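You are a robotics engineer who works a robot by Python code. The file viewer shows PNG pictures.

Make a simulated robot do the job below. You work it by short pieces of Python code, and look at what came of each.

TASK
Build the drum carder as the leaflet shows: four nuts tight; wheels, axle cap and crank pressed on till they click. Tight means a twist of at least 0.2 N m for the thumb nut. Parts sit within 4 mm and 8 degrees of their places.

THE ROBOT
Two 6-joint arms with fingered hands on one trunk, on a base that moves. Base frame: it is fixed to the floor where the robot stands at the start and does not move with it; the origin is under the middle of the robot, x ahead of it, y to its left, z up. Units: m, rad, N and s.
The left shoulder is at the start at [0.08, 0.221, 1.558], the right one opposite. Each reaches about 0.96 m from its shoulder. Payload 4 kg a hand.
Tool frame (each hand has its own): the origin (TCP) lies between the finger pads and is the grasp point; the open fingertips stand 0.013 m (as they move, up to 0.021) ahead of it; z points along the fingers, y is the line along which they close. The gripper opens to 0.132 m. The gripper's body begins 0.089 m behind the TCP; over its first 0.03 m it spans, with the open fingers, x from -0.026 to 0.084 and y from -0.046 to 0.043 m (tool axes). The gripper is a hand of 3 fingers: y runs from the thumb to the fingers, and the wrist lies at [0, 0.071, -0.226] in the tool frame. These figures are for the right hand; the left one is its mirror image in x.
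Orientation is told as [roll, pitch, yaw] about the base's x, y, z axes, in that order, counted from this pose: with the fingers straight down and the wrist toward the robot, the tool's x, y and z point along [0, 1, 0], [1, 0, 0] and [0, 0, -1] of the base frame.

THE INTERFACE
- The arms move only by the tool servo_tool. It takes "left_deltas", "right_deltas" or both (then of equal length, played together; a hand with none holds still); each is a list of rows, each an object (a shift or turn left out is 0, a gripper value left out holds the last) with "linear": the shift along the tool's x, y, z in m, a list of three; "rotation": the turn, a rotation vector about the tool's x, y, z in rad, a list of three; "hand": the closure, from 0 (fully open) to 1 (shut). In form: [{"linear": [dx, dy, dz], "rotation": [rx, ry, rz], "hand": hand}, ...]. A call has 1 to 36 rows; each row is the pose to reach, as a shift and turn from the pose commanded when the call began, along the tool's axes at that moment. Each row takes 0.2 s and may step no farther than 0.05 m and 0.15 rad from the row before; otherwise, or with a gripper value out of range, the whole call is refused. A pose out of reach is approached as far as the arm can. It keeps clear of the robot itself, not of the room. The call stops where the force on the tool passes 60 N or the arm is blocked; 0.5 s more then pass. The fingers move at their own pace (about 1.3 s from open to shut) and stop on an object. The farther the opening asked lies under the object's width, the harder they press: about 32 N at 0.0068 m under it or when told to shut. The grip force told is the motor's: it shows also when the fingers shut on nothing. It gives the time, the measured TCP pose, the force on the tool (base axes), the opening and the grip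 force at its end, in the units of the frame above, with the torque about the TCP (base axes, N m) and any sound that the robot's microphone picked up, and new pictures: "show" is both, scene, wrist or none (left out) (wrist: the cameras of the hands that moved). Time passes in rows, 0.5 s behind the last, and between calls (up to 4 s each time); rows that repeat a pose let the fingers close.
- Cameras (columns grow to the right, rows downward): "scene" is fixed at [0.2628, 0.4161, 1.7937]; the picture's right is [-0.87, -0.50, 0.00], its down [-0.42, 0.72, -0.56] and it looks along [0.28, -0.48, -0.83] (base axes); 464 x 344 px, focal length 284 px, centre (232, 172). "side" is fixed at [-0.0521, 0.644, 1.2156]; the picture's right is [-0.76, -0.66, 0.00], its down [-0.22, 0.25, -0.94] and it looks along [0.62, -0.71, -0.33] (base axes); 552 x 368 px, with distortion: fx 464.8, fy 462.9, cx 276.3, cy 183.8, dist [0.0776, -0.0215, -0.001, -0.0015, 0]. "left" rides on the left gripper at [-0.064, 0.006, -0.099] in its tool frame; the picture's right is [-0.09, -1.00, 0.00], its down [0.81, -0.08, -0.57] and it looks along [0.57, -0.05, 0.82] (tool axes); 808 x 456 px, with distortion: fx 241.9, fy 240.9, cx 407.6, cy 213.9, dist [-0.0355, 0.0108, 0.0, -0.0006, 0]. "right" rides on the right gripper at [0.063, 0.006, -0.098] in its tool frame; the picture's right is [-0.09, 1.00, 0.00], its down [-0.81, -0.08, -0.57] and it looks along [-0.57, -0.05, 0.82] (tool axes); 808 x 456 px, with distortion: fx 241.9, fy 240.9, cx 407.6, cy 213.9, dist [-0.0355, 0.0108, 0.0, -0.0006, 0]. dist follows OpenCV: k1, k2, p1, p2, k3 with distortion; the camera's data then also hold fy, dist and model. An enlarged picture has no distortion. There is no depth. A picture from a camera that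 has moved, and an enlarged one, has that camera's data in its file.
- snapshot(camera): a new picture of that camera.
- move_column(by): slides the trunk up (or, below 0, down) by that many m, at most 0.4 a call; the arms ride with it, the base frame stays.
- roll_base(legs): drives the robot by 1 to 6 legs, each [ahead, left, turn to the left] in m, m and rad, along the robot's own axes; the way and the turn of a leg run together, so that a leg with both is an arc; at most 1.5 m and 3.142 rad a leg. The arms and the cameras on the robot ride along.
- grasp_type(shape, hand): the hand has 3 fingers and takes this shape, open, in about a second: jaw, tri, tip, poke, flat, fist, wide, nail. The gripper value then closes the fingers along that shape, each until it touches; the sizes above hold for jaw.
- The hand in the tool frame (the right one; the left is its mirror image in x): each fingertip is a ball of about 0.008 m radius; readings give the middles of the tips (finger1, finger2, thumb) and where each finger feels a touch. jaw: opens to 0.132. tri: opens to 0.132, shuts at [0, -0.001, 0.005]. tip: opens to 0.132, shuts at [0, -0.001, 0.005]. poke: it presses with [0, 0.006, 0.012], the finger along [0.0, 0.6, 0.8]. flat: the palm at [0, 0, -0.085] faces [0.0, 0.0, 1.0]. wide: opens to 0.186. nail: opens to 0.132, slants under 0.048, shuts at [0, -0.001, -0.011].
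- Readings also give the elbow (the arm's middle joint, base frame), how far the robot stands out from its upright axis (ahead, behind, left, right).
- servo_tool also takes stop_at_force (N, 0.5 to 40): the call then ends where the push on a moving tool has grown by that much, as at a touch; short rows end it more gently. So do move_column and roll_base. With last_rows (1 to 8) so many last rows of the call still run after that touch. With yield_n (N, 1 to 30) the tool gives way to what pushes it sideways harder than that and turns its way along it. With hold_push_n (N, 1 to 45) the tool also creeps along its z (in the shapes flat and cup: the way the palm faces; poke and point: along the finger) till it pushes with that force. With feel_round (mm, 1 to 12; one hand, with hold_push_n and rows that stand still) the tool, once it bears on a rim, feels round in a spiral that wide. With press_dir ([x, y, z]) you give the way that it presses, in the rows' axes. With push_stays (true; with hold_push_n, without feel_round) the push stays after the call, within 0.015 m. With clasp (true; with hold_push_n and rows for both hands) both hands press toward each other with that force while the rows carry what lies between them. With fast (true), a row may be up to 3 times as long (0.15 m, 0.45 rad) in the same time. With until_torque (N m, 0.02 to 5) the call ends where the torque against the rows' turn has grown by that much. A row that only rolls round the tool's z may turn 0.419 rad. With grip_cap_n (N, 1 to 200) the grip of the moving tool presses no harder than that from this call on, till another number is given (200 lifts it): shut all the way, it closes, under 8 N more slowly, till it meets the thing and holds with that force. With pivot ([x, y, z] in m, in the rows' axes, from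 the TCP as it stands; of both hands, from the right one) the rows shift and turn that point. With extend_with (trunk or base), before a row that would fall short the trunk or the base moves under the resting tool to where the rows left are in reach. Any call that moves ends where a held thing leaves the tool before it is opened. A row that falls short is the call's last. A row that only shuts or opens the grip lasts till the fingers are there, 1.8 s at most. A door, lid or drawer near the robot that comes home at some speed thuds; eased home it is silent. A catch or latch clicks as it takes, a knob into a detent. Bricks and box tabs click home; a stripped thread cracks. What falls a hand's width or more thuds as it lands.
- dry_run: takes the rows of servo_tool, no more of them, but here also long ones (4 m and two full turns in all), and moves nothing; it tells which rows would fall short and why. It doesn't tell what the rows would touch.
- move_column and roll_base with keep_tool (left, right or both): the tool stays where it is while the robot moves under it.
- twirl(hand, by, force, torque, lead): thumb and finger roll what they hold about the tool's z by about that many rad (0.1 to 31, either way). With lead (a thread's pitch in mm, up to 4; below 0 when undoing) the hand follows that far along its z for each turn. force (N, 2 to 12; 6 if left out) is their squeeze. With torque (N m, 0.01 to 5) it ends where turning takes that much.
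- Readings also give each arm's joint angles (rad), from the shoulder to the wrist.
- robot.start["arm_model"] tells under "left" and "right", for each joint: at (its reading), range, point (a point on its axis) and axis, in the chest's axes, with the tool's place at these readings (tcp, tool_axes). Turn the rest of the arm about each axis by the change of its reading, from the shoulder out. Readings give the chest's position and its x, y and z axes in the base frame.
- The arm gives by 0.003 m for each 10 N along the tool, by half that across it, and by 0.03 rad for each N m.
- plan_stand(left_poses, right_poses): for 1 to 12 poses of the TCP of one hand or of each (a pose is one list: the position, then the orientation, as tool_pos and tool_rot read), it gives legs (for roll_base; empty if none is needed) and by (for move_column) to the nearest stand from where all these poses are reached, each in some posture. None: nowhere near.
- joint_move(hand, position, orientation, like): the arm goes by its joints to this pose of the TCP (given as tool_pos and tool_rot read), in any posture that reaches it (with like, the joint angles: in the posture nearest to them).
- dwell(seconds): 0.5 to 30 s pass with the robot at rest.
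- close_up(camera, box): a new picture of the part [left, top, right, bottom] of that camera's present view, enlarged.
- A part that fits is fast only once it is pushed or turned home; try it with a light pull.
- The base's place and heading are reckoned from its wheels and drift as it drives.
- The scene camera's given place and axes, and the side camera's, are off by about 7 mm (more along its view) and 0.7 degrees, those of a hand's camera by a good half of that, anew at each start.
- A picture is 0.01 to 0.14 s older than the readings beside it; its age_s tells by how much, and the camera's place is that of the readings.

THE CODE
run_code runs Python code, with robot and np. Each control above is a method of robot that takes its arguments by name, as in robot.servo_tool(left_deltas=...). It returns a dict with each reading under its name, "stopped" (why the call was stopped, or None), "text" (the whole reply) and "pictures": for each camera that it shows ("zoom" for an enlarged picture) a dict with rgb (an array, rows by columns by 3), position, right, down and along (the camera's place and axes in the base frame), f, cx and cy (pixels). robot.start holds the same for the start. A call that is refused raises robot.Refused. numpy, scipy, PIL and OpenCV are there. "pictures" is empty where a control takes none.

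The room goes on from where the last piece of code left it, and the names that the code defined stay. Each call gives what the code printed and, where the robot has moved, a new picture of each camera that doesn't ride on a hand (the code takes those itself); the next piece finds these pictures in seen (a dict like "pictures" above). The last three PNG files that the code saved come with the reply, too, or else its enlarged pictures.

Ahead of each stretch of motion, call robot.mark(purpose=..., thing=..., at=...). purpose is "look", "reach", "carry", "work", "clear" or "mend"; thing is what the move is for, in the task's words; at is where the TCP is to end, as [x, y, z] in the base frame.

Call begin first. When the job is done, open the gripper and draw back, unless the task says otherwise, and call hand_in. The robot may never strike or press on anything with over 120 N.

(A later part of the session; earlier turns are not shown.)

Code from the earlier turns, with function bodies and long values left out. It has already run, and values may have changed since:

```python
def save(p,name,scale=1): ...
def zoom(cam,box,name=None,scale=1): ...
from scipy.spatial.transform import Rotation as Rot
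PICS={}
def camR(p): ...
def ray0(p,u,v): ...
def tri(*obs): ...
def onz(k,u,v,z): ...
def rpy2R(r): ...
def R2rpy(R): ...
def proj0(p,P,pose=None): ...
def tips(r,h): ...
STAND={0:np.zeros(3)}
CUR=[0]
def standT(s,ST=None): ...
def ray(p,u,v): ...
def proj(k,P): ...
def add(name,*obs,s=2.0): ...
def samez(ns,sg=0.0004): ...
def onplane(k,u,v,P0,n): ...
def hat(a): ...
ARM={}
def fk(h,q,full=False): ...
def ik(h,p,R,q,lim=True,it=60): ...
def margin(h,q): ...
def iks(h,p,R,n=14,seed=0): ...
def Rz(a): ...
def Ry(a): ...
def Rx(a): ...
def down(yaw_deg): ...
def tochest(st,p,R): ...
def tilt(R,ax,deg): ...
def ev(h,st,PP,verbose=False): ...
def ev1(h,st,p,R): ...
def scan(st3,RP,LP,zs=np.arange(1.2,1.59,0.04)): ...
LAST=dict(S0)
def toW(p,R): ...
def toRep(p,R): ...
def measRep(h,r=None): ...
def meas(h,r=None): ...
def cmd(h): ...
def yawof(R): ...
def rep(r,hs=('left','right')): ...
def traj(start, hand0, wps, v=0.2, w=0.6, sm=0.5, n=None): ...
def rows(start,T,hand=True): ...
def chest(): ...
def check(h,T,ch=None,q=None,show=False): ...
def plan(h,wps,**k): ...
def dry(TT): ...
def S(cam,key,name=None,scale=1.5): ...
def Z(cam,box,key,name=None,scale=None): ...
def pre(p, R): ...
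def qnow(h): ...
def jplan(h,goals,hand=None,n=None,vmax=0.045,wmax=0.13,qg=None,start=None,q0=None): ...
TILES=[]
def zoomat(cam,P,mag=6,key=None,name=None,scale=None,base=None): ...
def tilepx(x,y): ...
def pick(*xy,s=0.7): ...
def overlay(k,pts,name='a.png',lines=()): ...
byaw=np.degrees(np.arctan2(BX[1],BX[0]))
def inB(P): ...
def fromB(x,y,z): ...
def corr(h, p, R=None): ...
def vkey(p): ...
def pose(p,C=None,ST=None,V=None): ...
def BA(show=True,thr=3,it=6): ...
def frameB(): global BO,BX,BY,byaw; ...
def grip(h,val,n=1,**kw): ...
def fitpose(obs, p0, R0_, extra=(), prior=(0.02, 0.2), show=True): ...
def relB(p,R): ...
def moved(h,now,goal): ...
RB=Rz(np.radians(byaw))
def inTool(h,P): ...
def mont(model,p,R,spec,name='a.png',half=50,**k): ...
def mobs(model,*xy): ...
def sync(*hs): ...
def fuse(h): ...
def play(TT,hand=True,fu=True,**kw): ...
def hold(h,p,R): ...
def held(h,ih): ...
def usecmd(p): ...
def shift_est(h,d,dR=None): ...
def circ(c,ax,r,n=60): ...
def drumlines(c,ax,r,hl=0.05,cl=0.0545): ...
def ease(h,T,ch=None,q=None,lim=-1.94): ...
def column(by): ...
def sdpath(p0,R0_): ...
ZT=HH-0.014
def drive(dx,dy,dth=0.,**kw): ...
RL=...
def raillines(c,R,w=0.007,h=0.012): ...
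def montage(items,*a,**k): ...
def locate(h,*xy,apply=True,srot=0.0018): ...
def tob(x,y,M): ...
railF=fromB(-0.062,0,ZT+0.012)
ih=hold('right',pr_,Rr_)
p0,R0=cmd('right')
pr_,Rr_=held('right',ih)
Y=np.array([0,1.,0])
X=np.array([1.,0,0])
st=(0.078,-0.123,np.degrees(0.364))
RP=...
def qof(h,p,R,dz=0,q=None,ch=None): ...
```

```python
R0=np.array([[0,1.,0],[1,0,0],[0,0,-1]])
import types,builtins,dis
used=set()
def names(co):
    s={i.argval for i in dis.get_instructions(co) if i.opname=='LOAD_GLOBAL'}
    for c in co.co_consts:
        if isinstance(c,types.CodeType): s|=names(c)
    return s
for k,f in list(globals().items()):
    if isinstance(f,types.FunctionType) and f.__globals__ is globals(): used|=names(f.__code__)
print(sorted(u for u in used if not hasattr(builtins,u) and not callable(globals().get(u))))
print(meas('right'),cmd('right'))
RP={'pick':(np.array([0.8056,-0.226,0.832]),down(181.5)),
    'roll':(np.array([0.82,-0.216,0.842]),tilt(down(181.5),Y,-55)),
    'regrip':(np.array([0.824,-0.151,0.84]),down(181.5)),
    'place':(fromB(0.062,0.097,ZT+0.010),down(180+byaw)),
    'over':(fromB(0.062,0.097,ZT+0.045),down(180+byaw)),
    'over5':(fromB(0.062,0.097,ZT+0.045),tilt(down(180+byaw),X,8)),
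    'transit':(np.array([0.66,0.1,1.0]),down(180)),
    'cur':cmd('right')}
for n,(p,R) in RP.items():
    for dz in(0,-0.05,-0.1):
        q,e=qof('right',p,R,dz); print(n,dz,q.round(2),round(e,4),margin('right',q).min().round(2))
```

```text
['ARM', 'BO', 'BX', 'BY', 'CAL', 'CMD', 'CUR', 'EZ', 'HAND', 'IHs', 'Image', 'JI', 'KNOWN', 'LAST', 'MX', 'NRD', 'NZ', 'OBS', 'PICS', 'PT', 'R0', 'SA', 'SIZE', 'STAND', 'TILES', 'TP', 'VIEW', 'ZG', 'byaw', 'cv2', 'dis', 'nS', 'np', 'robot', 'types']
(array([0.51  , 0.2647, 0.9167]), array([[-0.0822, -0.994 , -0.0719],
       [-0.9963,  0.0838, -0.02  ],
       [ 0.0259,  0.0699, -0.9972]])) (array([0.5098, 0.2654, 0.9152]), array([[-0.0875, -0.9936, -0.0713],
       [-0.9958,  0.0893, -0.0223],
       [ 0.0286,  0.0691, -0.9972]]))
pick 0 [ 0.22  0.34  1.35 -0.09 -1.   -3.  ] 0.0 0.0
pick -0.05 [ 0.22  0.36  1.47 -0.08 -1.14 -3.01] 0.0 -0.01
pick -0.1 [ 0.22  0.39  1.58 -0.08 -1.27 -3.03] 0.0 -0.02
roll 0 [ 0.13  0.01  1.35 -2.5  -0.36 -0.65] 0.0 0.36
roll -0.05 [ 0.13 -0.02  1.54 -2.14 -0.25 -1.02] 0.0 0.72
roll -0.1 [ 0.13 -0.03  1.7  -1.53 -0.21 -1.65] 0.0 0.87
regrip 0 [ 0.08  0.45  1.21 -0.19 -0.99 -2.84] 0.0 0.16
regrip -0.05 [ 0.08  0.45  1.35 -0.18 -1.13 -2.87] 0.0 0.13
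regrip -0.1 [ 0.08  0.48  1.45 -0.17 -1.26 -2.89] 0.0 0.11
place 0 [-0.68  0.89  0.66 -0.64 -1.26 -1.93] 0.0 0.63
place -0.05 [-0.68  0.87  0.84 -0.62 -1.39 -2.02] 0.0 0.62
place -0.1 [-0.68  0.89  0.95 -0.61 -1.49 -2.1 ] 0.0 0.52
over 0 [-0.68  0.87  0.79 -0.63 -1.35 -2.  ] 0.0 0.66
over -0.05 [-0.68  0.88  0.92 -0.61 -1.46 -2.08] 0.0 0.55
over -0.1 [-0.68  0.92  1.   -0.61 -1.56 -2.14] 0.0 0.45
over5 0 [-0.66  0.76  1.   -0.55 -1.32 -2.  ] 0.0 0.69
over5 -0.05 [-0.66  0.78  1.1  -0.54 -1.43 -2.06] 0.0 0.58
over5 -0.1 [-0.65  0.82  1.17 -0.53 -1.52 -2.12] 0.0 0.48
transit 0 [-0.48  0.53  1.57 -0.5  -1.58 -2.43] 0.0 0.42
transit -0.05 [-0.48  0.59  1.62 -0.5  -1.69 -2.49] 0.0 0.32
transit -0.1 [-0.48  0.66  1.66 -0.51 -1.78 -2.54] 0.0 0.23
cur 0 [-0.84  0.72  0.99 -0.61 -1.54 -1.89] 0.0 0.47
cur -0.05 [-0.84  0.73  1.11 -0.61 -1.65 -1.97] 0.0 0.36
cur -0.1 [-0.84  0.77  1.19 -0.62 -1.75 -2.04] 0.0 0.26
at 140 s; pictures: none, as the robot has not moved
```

```python
ryaw=1.4; rc=np.array([0.8064,-0.2584,0.8315]); ra=Rz(np.radians(ryaw))@np.array([0,1.,0])
gp=rc+0.105*ra; print(gp)
Rp=down(180+ryaw)
pk=np.array([gp[0],gp[1],0.832])
pc_,Rc_=cmd('right')
T=plan('right',[(pc_,None,0.72),(pc_+[0,0,0.045],None,None,0.12),(np.array([0.55,0.14,1.005]),down(176)),(np.array([0.66,-0.07,0.99]),down(179)),(pk+[-0.02,0,0.07],Rp),(pk+[0,0,0.035],Rp,None,0.1)],v=0.25)
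q=check('right',T)
for ang in(48,52,55):
    T2=traj((pk,Rp),1,[(pk+[0,0,0.025],Rp),(pk+[0.015,0,0.03],tilt(Rp,ra,-ang)),(pk+[0.015,0,0.01],None)],v=0.06,w=0.45)
    check('right',T2,q=q,show=(ang==52))
    p,R,_=T2[-1]; print('wrist',p+R@np.array([0,0.071,-0.226]))
pm,Rm=meas('right'); w=pm+Rm@np.array([0,0.071,-0.226])
pcs,Rcs=chest(); A=fk('right',qnow('right'),True)[2]; a5=Rcs@A[4]
S('side','c1',scale=2); S('scene','c0',scale=2.5)
L=[circ(w+s*a5,a5,0.05) for s in(-0.055,0.055)]
overlay('c1',{'w':w},'a.png',L); overlay('c0',{'w':w},'b.png',L)
```

```text
[ 0.8038 -0.1534  0.8315]
 check right 20 rows; margin(row,joint) (np.float64(0.144), 17, 5) max dq 0.19 ik err 0.0 q end [ 0.08  0.39  1.38 -0.19 -1.1  -2.85]
 check right 16 rows; margin(row,joint) (np.float64(0.162), 2, 5) max dq 0.33 ik err 0.0 q end [-0.01  0.07  1.37 -1.82 -0.36 -1.29]
wrist [ 0.6034 -0.1587  0.9405]
    0 [ 0.8038 -0.1534  0.8343] [ 0.08  0.39  1.29 -0.2  -1.01 -2.83] 0.0 elbow [ 0.4029 -0.252   1.0611]
    1 [ 0.8038 -0.1534  0.8408] [ 0.08  0.39  1.31 -0.19 -1.02 -2.84] 0.0 elbow [ 0.4029 -0.252   1.0611]
    2 [ 0.804  -0.1534  0.8504] [ 0.08  0.38  1.34 -0.2  -1.04 -2.84] 0.0 elbow [ 0.4008 -0.2524  1.06  ]
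    3 [ 0.8048 -0.1534  0.8561] [ 0.07  0.35  1.39 -0.21 -1.02 -2.83] 0.0 elbow [ 0.3924 -0.2541  1.0557]
    4 [ 0.806  -0.1534  0.8577] [ 0.06  0.31  1.44 -0.25 -0.95 -2.81] 0.0 elbow [ 0.378  -0.2572  1.0489]
    5 [ 0.8074 -0.1534  0.8582] [ 0.05  0.27  1.48 -0.29 -0.87 -2.77] 0.0 elbow [ 0.3624 -0.2607  1.0423]
    6 [ 0.8089 -0.1534  0.8587] [ 0.04  0.22  1.51 -0.36 -0.77 -2.72] 0.0 elbow [ 0.3467 -0.2645  1.0365]
    7 [ 0.8103 -0.1534  0.8592] [ 0.03  0.18  1.52 -0.43 -0.68 -2.65] 0.0 elbow [ 0.3329 -0.268   1.0321]
    8 [ 0.8117 -0.1534  0.8596] [ 0.03  0.15  1.53 -0.54 -0.59 -2.56] 0.0 elbow [ 0.3204 -0.2714  1.0285]
    9 [ 0.8132 -0.1534  0.8601] [ 0.02  0.11  1.53 -0.68 -0.5  -2.42] 0.0 elbow [ 0.3093 -0.2745  1.0258]
    10 [ 0.8146 -0.1534  0.8606] [ 0.01  0.09  1.51 -0.91 -0.41 -2.2 ] 0.0 elbow [ 0.2996 -0.2773  1.0238]
    11 [ 0.816  -0.1534  0.8611] [ 0.    0.07  1.49 -1.21 -0.36 -1.9 ] 0.0 elbow [ 0.2925 -0.2795  1.0224]
    12 [ 0.8174 -0.1534  0.8613] [-0.01  0.05  1.46 -1.59 -0.34 -1.53] 0.0 elbow [ 0.2877 -0.2809  1.0216]
    13 [ 0.8184 -0.1534  0.858 ] [-0.01  0.05  1.41 -1.88 -0.37 -1.25] 0.0 elbow [ 0.2865 -0.2811  1.0214]
    14 [ 0.8188 -0.1534  0.8506] [-0.01  0.05  1.37 -2.03 -0.39 -1.09] 0.0 elbow [ 0.2879 -0.2805  1.0217]
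    15 [ 0.8188 -0.1534  0.8442] [-0.01  0.06  1.34 -2.08 -0.4  -1.04] 0.0 elbow [ 0.2896 -0.2798  1.022 ]
    16 [ 0.8188 -0.1534  0.842 ] [-0.01  0.06  1.33 -2.09 -0.41 -1.02] 0.0 elbow [ 0.2902 -0.2796  1.0221]
 check right 17 rows; margin(row,joint) (np.float64(0.162), 2, 5) max dq 0.37 ik err 0.0 q end [-0.01  0.06  1.33 -2.09 -0.41 -1.02]
wrist [ 0.5971 -0.1589  0.9252]
 check right 17 rows; margin(row,joint) (np.float64(0.163), 2, 5) max dq 0.41 ik err 0.0 q end [-0.02  0.06  1.3  -2.25 -0.46 -0.87]
wrist [ 0.593  -0.1589  0.9135]
at 140 s; pictures: a.png, b.png
```

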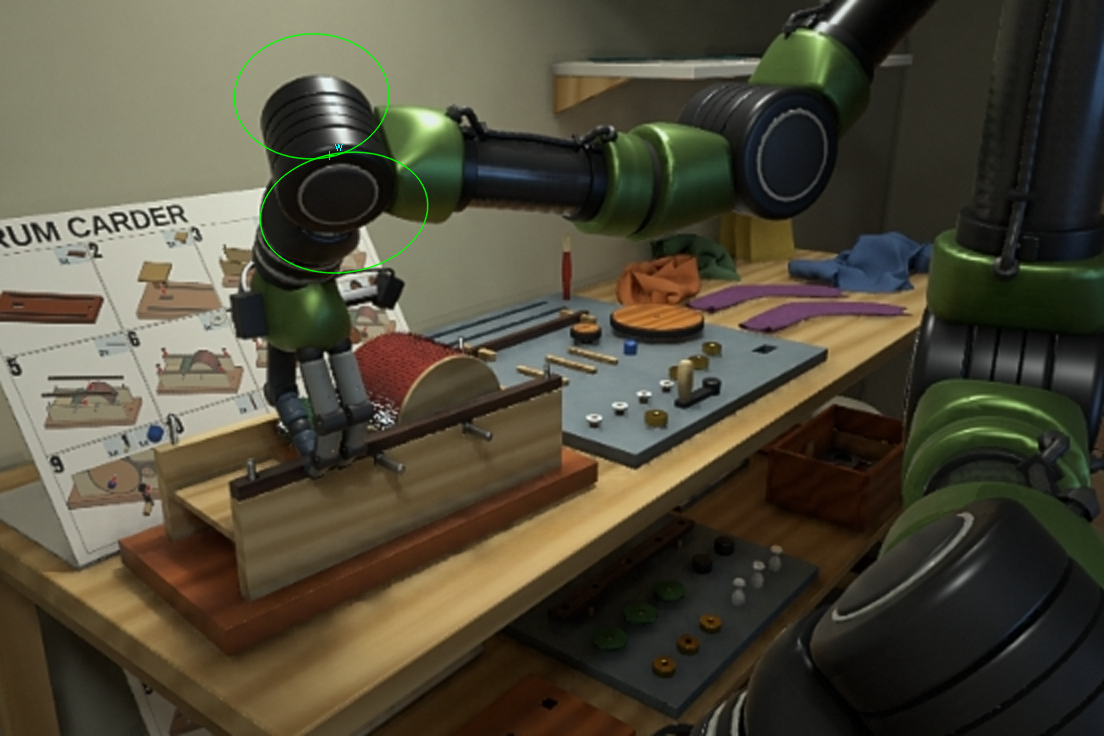

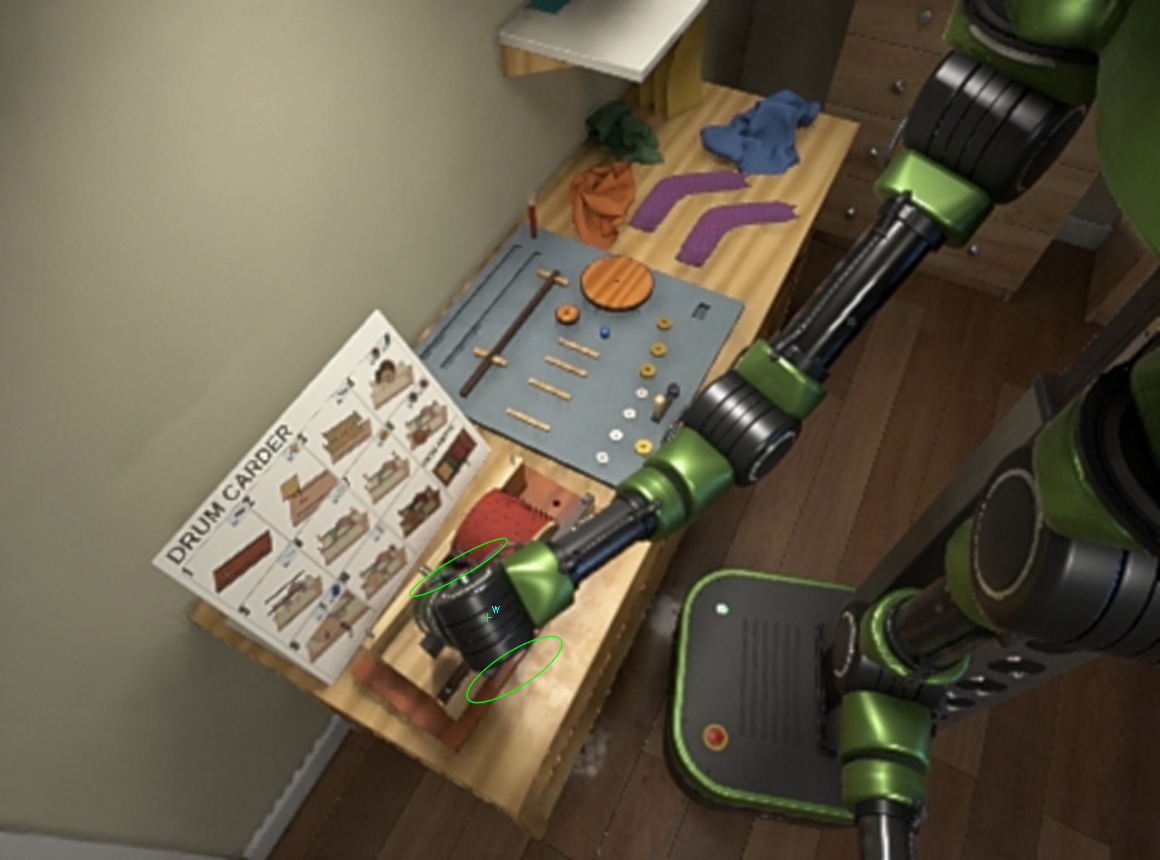

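```python
robot.mark(purpose='clear',thing='rail',at=[float(x) for x in pc_+[0,0,0.045]])
r=play({'right':plan('right',[(pc_+[0,0,0.001],None,0.72)],sm=0.2)})
robot.mark(purpose='reach',thing='rail',at=[float(x) for x in pk])
T=plan('right',[(pc_+[0,0,0.045],None,None,0.12),(np.array([0.55,0.14,1.005]),down(176)),(np.array([0.66,-0.07,0.99]),down(179)),(pk+[-0.02,0,0.07],Rp),(pk+[0,0,0.03],Rp,None,0.1)],v=0.25)
r=play({'right':T})
p=S('right','h1',scale=1.5); usecmd(p)
rx=Rz(np.radians(ryaw))@np.array([1.,0,0])
L=[[rc+s*0.006*rx+t*ra for t in np.linspace(-0.165,0.165,30)] for s in(-1,1)]
overlay('h1',{'gp':gp,'blkN':np.array([0.7975,-0.180,0.8295]),'blkF':np.array([0.814,-0.180,0.8295]),'end':rc+0.165*ra},'a.png',L)
print(LAST['right_fingertips'])
```

```text
t 141.7 stopped: None | chest z 1.3931
  right [0.5098 0.2665 0.915 ] rpy [  1.55  -3.84 175.12] F [0.5, 0.1, 0.9] T [-0.03, 0.02, -0.01] w 0.0366 gf 0.1 q [-0.85  0.71  1.   -0.61 -1.54 -1.9 ]
  > right joints allow a turn about the tool's z of: [0.698, -1.047]
t 146.4 stopped: None | chest z 1.393
  right [ 0.8047 -0.1543  0.8601] rpy [  -0.11    0.   -178.56] F [-0.8, -0.2, -0.4] T [-0.01, 0.02, 0.0] w 0.0366 gf 0.1 q [ 0.07  0.38  1.38 -0.19 -1.09 -2.85]
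  > right joints allow a turn about the tool's z of: [2.443, 0.0]
[[0.012, 0.0259, 0.0055], [-0.0119, 0.0255, 0.0056], [0.0004, -0.0274, 0.0046]]
at 146 s; pictures: scene, side, a.png
```

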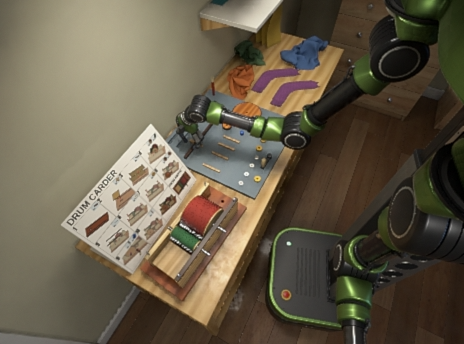

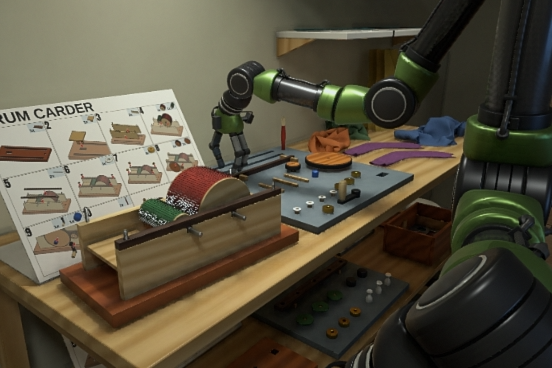

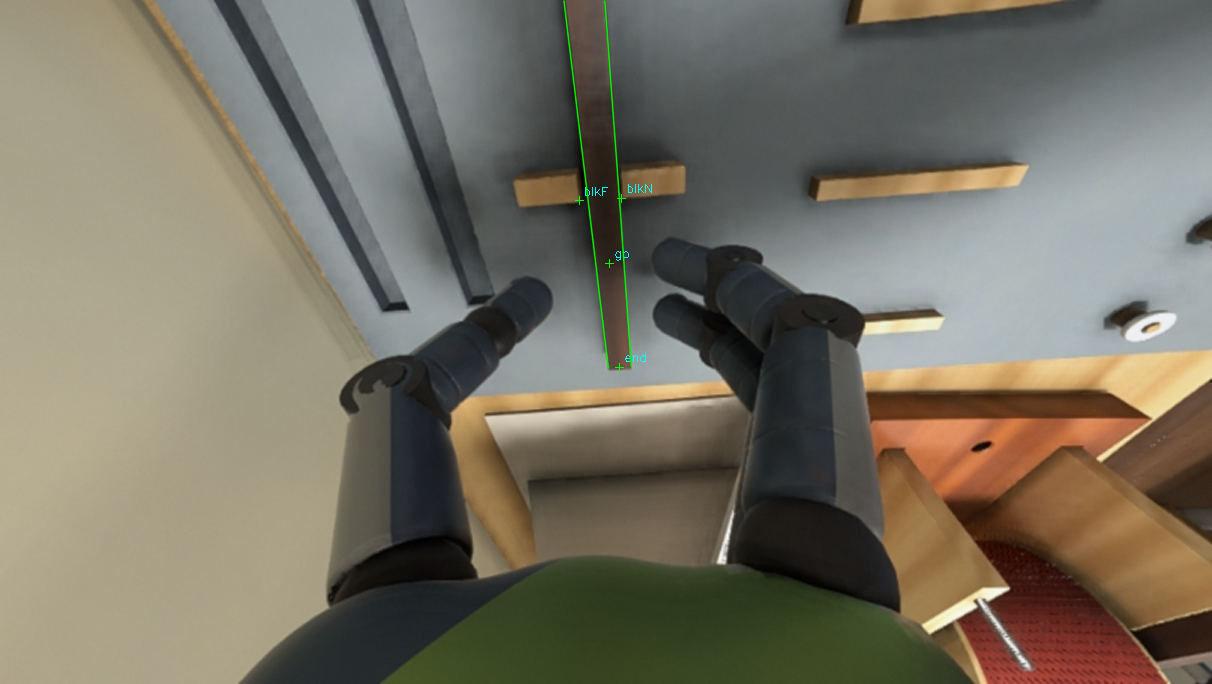

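```python
pk=np.array([gp[0]-0.0005,gp[1],0.8323])
r=play({'right':plan('right',[(pk+[0,0,0.006],Rp,0.78)],v=0.06,sm=0.3)})
r=play({'right':plan('right',[(pk,Rp,None)],v=0.02,sm=0.2)},stop_at_force=3)
```

```text
t 147.7 stopped: None | chest z 1.3931
  right [ 0.8034 -0.1536  0.838 ] rpy [  -0.11    0.   -178.56] F [0.1, 0.3, 0.7] T [0.0, 0.02, 0.02] w 0.0294 gf 0.1 q [ 0.07  0.38  1.32 -0.19 -1.02 -2.83]
  > right joints allow a turn about the tool's z of: [2.094, 0.0]
t 148.8 stopped: None | chest z 1.3931
  right [ 0.8037 -0.1532  0.8322] rpy [  -0.11    0.   -178.56] F [-0.6, -1.0, 1.0] T [0.02, 0.0, 0.0] w 0.0302 gf 0.1 q [ 0.07  0.38  1.31 -0.2  -1.01 -2.83]
  > right_touch: [-, [-0.0083, 0.0219, 0.0148], -]
  > right joints allow a turn about the tool's z of: [2.094, 0.0]
at 149 s; pictures: scene, side
```

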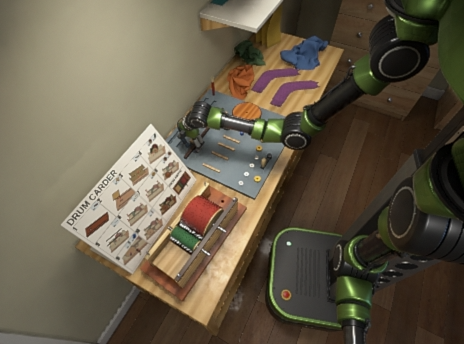

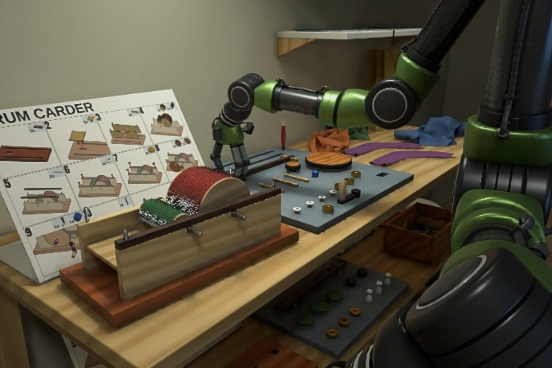

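```python
pc_,Rc_=cmd('right')
r=play({'right':[(pc_+[0,0,0.0003],Rc_,0.86),(pc_+[0,0,0.0003],Rc_,1.0),(pc_+[0,0,0.0003],Rc_,1.0),(pc_+[0,0,0.0003],Rc_,1.0)]})
print(LAST['right_fingertips'])
# side-lying rail model: origin at centre of the section, axes: x across holes, y along, z up (as it lies)
Rs_=Rz(np.radians(ryaw)); ps_=rc-[0,0,0.007]
ih=hold('right',ps_,Rs_)
robot.mark(purpose='work',thing='rail (turn it so that its holes face up)',at=[0.82,-0.153,0.843])
pc_,Rc_=cmd('right')
r=play({'right':plan('right',[(pc_+[0,0,0.024],Rc_,None)],v=0.06,sm=0.3)})
RS={a+b+c:(sx*0.006,sy*0.165,sz*0.007) for a,sy in(('L',1),('R',-1)) for b,sx in(('n',-1),('f',1)) for c,sz in(('t',1),('b',-1))}
RS.update(hL=(-0.006,0.1505,0),hR=(-0.006,-0.1505,0))
ps_,Rs_=held('right',ih)
mont(RS,ps_,Rs_,[('scene','Lnt Lft Rnt Rft hL hR'),('side','Rnt Rft Rnb hR hL Lnt'),('right','Lnt Lft')],half=45)
```

```text
t 150.3 stopped: None | chest z 1.393
  right [ 0.8035 -0.1532  0.8321] rpy [  -0.11    0.   -178.56] F [0.0, 0.2, -0.4] T [-0.01, -0.01, 0.02] w 0.0093 gf 32.2 q [ 0.07  0.38  1.31 -0.2  -1.01 -2.83]
  > left_mean force: [0.35, -0.05, 0.01]
  > right_mean force: [-0.16, -0.16, 0.25]
  > right_touch: [[0.012, 0.0063, 0.0041], [-0.011, 0.006, 0.0047], [0.0006, -0.0057, 0.0031]]
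  > right joints allow a turn about the tool's z of: [2.094, 0.0]
[[0.0125, 0.0112, 0.0049], [-0.0124, 0.0111, 0.0049], [-0.0001, -0.0118, 0.0027]]
t 151.6 stopped: None | chest z 1.393
  right [ 0.8042 -0.1552  0.8561] rpy [  -0.17    0.   -178.56] F [0.4, 0.0, -0.4] T [0.0, -0.02, -0.01] w 0.0098 gf 31.6 q [ 0.07  0.38  1.37 -0.19 -1.07 -2.85]
  > right_touch: [[0.0116, 0.006, 0.0037], [-0.0106, 0.0054, 0.0041], [0.0002, -0.0058, 0.003]]
  > right joints allow a turn about the tool's z of: [2.443, 0.0]
at 152 s; pictures: scene, side, a.png
```

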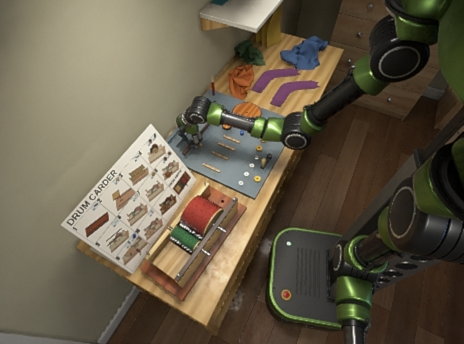

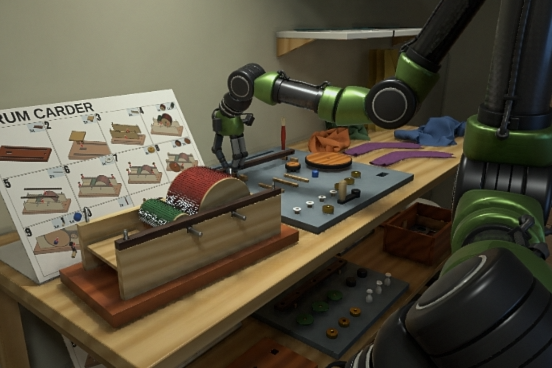

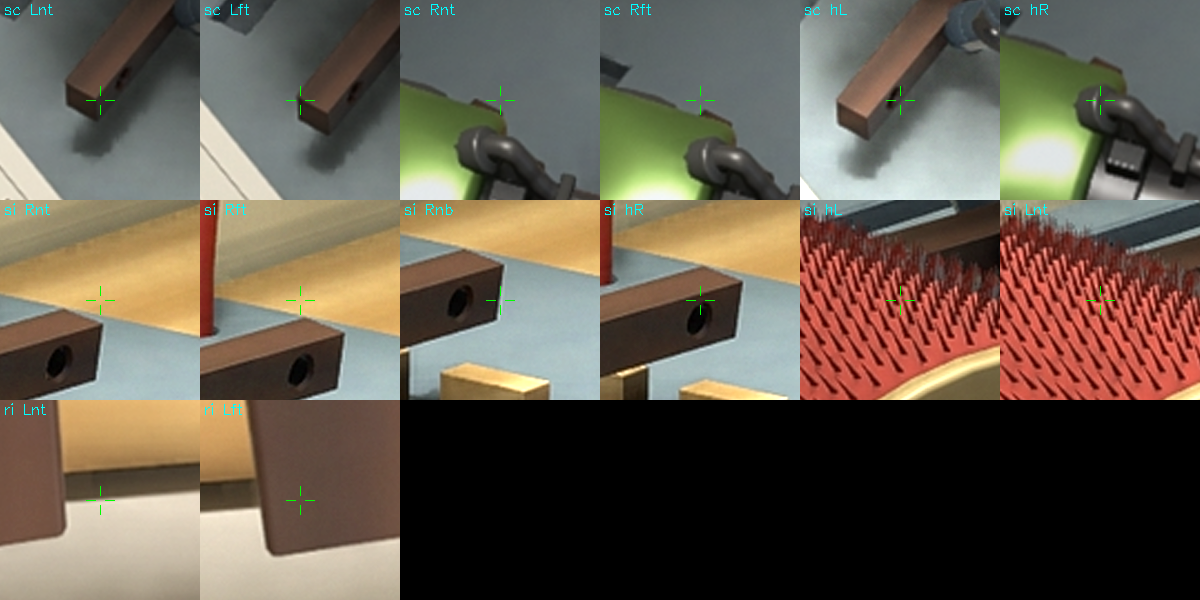

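```python
ob=mobs(RS,(93,100),(299,98),(894,97),(103,325),(305,317),(497,320),(699,320))
usecmd(PICS[TILES[12][0]]); 
ps_,Rs_=fitpose(ob,ps_,Rs_,prior=(0.01,0.2))
print(ps_,np.degrees(Rot.from_matrix(Rz(np.radians(ryaw)).T@Rs_).as_rotvec()).round(2))
mont(RS,ps_,Rs_,[('side','Rnt Rnb'),('scene','Lnt Lnb')],half=22,T=300,cols=4)
```

```text
res px [ 1.4 -0.3 -1.4 -0.7  0.   0.9  0.1 -1.  -0.5 -0.1  0.   0.5  0.4  0.6] extra []
[ 0.8077 -0.2588  0.8461] [ 0.73 -6.74 -0.51]
at 152 s; pictures: a.png
```

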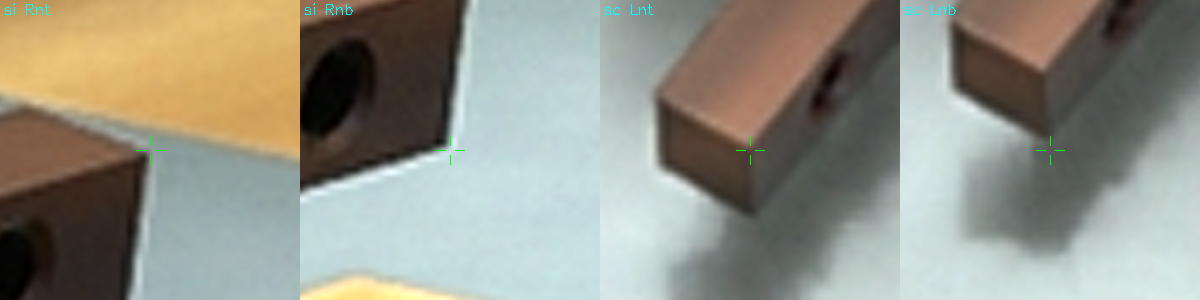

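```python
ih=hold('right',ps_,Rs_)
byw=1.56; Rg_=Rz(np.radians(byw))@Rot.from_rotvec([0,np.radians(-56),0]).as_matrix(); ra=Rz(np.radians(byw))@np.array([0,1.,0])
corner=np.array([0.831,-0.185,0.8295])+ra*(-0.2565+0.185)
pg_=corner-Rg_@np.array([-0.006,0,-0.007])
pg,Rg=moved('right',(ps_,Rs_),(pg_,Rg_)); print(pg,np.degrees(R2rpy(Rg)))
pc_,Rc_=cmd('right')
T=plan('right',[(np.array([pg[0],pg[1],0.863]),Rg,None),(pg+[0,0,0.008],Rg,None,0.04)],v=0.06,w=0.33,sm=0.5)
check('right',T); dry({'right':T})
```

```text
[ 0.8192 -0.1515  0.8424] [   1.2661   49.2526 -177.6986]
 check right 18 rows; margin(row,joint) (np.float64(0.172), 1, 5) max dq 0.26 ik err 0.0 q end [-0.02  0.06  1.39 -1.84 -0.37 -1.29]
 dry: every row is in reach
right fingertips at the last pose, as now bent (base frame): [[0.813, -0.162, 0.839], [0.813, -0.138, 0.838], [0.825, -0.15, 0.857]]
at 152 s; pictures: scene, side
```

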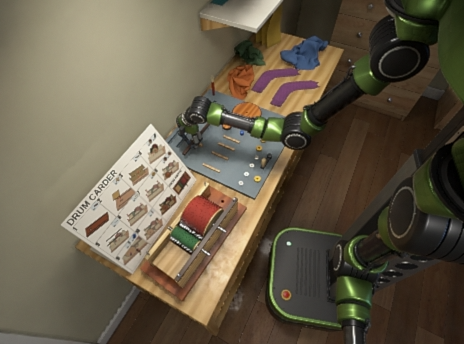

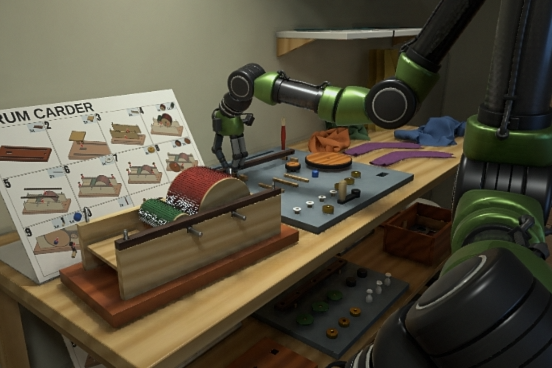

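```python
r=play({'right':T})
ps_,Rs_=held('right',ih)
RS.update(hL2=(0.006,0.1505,0),hR2=(0.006,-0.1505,0))
mont(RS,ps_,Rs_,[('scene','Lnt Lft Lfb Rft Rfb hL2 hR2'),('side','Rnt Rft Rfb hR2'),('right','Lft')],half=45)
S('right','h1','b.png',1.5)
```

```text
t 155.6 stopped: None | chest z 1.3931
  right [ 0.8189 -0.1516  0.8499] rpy [   1.38   49.45 -177.76] F [0.4, 0.9, -0.2] T [0.02, -0.01, 0.01] w 0.0093 gf 32.5 q [-0.02  0.06  1.4  -1.84 -0.38 -1.3 ]
  > right_touch: [[0.0114, 0.006, 0.0035], [-0.0111, 0.0056, 0.0042], [-0.0004, -0.0059, 0.0035]]
  > right joints allow a turn about the tool's z of: [5.585, -0.349]
at 156 s; pictures: scene, side, a.png, b.png
```

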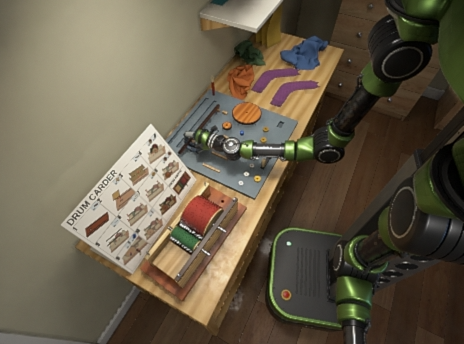

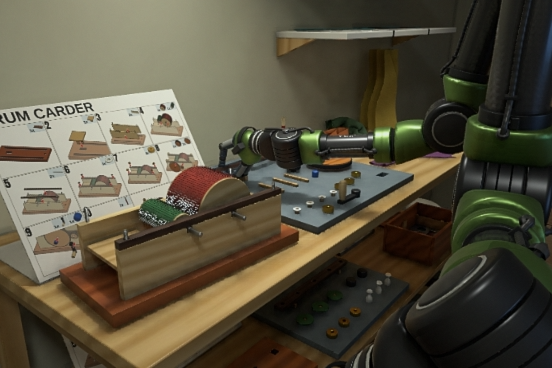

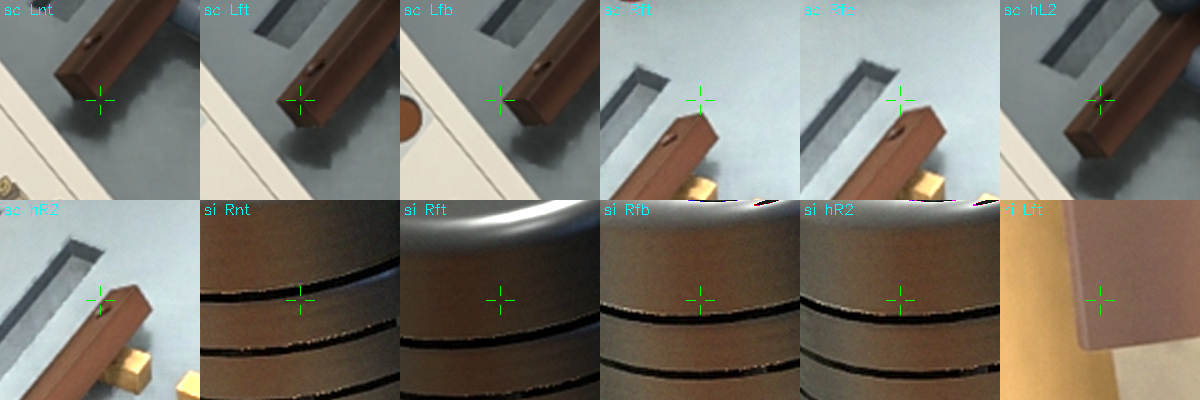

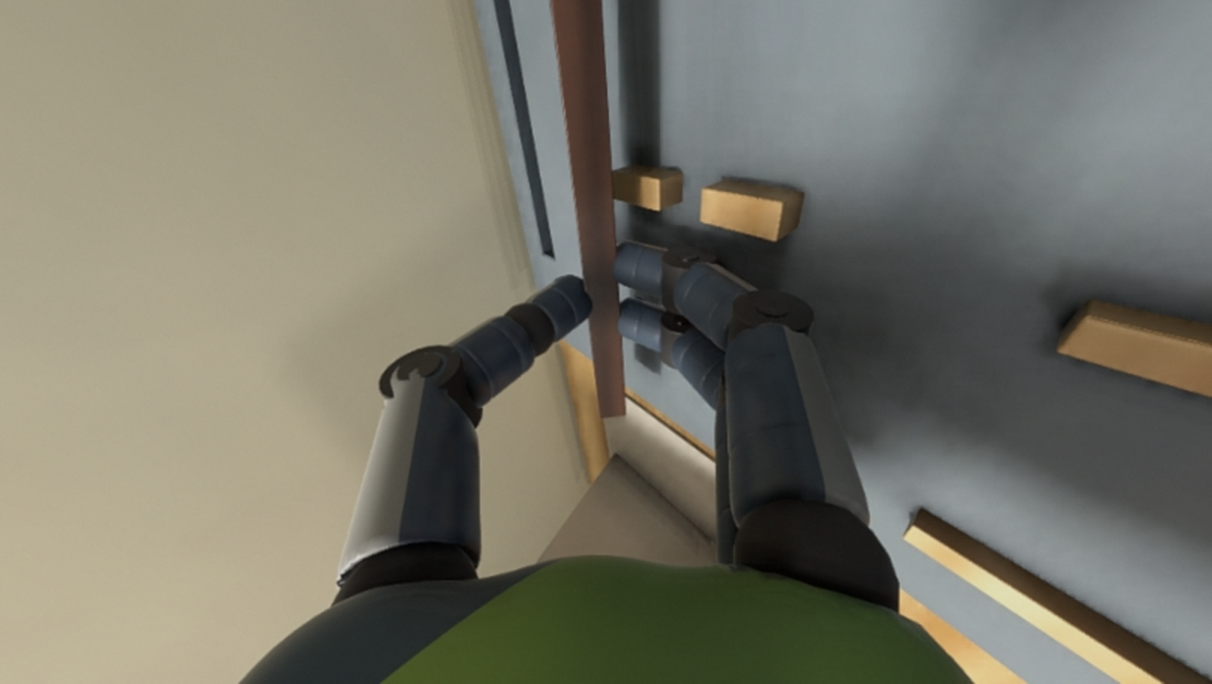

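```python
pc_,Rc_=cmd('right'); R1=tilt(Rc_,X,-0.5)
r=play({'right':plan('right',[(pc_+[0.0005,0,-0.009],R1,None)],v=0.015,sm=0.2)},stop_at_force=2)
ps_,Rs_=held('right',ih)
mont(RS,ps_,Rs_,[('scene','Lnt Lft Rft hR2')],half=60,T=300,cols=4)
zoomat('right',np.array([0.826,-0.185,0.8295]),mag=3,name='b.png',scale=1.2)
```

```text
t 156.9 stopped: None | chest z 1.3943
  right [ 0.8196 -0.1503  0.8432] rpy [   1.55   49.39 -177.53] F [-0.2, 0.3, 1.2] T [0.02, -0.02, -0.01] w 0.0092 gf 32.2 q [-0.03  0.06  1.36 -1.9  -0.39 -1.23]
  > right_touch: [[0.0124, 0.0062, 0.0048], [-0.011, 0.0047, 0.0043], [0.0, -0.0059, 0.0021]]
  > right joints allow a turn about the tool's z of: [5.585, -0.349]
at 157 s; pictures: scene, side, a.png, b.png
```

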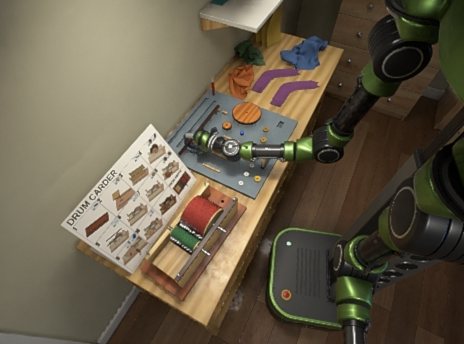

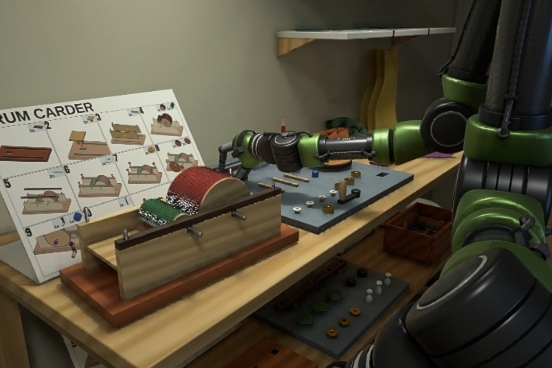

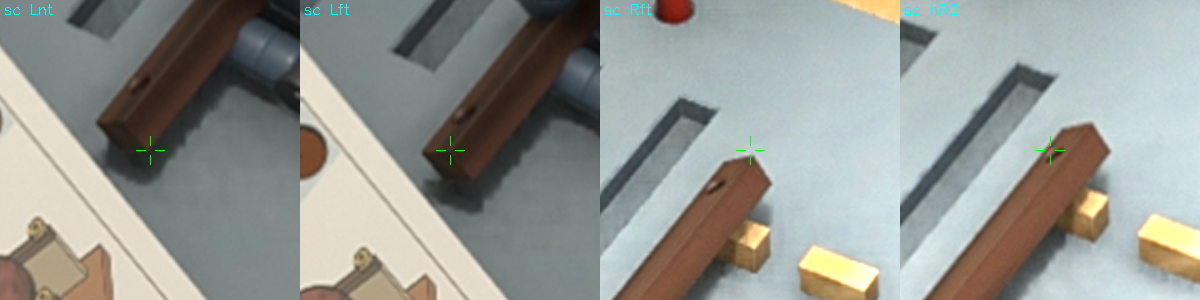

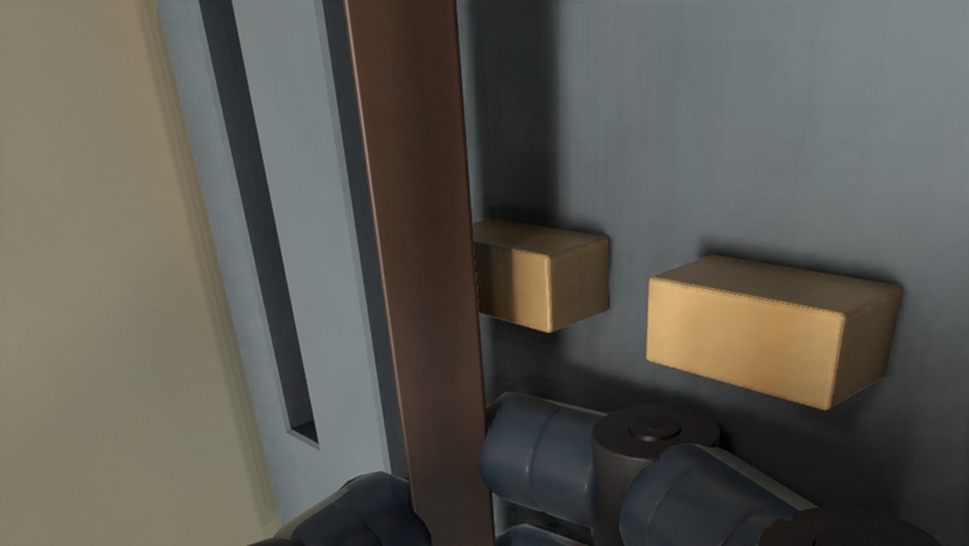

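```python
pc_,Rc_=cmd('right')
T=[(pc_+[0,0,0.001],Rc_,0.93),(pc_+[-0.001,0,0.002],Rc_,0.87),(pc_+[-0.003,0,0.0035],Rc_,0.86),(pc_+[-0.005,0,0.0055],Rc_,0.84),(pc_+[-0.007,0,0.0075],Rc_,0.81),(pc_+[-0.0085,0,0.009],Rc_,0.78)]
r=play({'right':T})
pf_=np.array([0.8255,-0.2565,0.8415]); Rf_=Rz(np.radians(1.56))
mont(RL,pf_,Rf_,[('scene','hL hR Ln Lf Rn Rf')],half=60)
S('right','h1','b.png',1.5)
```

```text
t 158.6 stopped: None | chest z 1.3943
  right [ 0.8114 -0.1505  0.851 ] rpy [   1.55   49.39 -177.53] F [-0.6, -0.3, 0.8] T [0.0, 0.0, -0.01] w 0.0287 gf 0.1 q [-0.03  0.04  1.42 -1.83 -0.39 -1.31]
  > right joints allow a turn about the tool's z of: [5.76, -0.349]
at 159 s; pictures: scene, side, a.png, b.png
```

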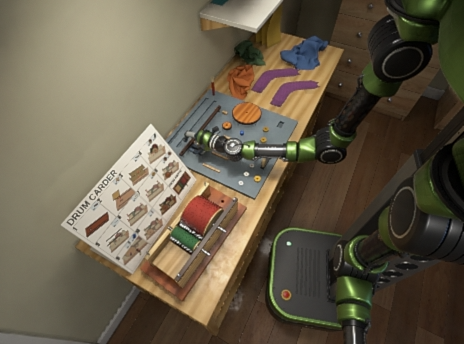

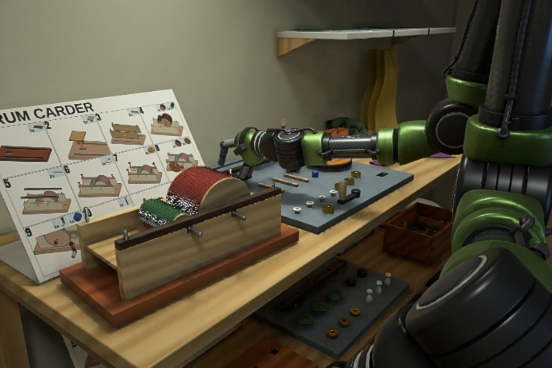

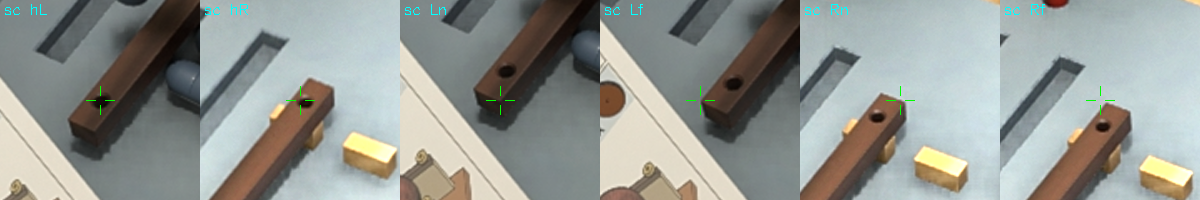

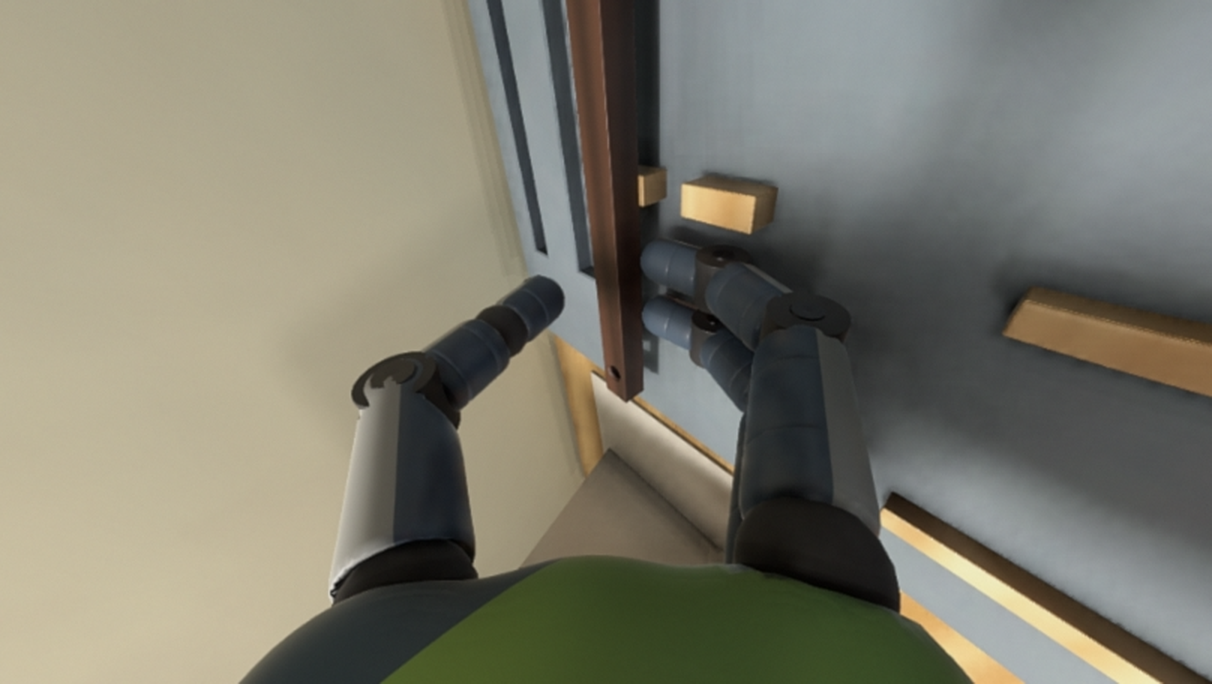

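```python
hl=onz(*[tilepx(100,101)[i] for i in(0,2,3)],0.8415); hr=onz(*[tilepx(305,102)[i] for i in(0,2,3)],0.8415); print(hl,hr,np.linalg.norm(hl-hr))
pf_=(hl+hr)/2; ra=(hl-hr)/np.linalg.norm(hl-hr); yw=np.degrees(np.arctan2(-ra[0],ra[1])); Rf_=Rz(np.radians(yw)); print(pf_,yw)
pk=pf_+0.104*ra; pk[2]=0.8400; Rp=down(180+yw)
pc_,Rc_=cmd('right')
T=plan('right',[(pc_+[0,0,0.010],tilt(Rc_,Y,6),0.76),(pk+[-0.002,0,0.023],Rp,0.76),(pk+[0,0,0.008],Rp,0.76,0.05),(pk,Rp,0.78,0.03)],v=0.06,w=0.4,sm=0.4)
check('right',T)
# clearance of the fingertips from the rail on the way
for p,R,hd in T:
    o=0.066*(1-hd)+0.008; d=[]
    for s in(1,-1):
        b=Rf_.T@(p+R@np.array([0,s*o,0.005])-pf_)+[0,0,0.006]; d.append(np.hypot(max(abs(b[0])-0.007,0),max(abs(b[2])-0.006,0))-0.008)
    print((np.array(d)*1000).round(1),end=' ')
robot.mark(purpose='reach',thing='rail',at=[float(x) for x in pk])
r=play({'right':T})
p=S('right','h1',scale=1.5); usecmd(p); overlay('h1',{'pk':pk,'hL':hl},'a.png',raillines(pf_,Rf_))
```

```text
[ 0.8211 -0.1056  0.8415] [ 0.8268 -0.407   0.8415] 0.30140612772608605
[ 0.824  -0.2563  0.8415] 1.09407789263664
 check right 16 rows; margin(row,joint) (np.float64(0.168), 12, 5) max dq 0.34 ik err 0.0 q end [ 0.08  0.44  1.22 -0.2  -0.99 -2.82]
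[ 7.2 16.8] [ 8.7 20.8] [10. 23.] [10.7 22.2] [11.3 21. ] [12.  19.9] [12.7 18.9] [13.5 17.9] [14.3 16.9] [15.1 16. ] [16.  15.1] [15.1 13. ] [11.2  9.7] [8.5 8.3] [7.8 7.8] [7.5 7.5] t 162.2 stopped: None | chest z 1.3937
  right [ 0.8221 -0.1522  0.8397] rpy [   0.11    0.17 -178.68] F [-0.2, 0.2, -1.1] T [-0.03, 0.02, -0.01] w 0.0295 gf 0.0 q [ 0.08  0.43  1.25 -0.2  -1.   -2.83]
  > right joints allow a turn about the tool's z of: [1.745, 0.0]
at 162 s; pictures: scene, side, a.png
```

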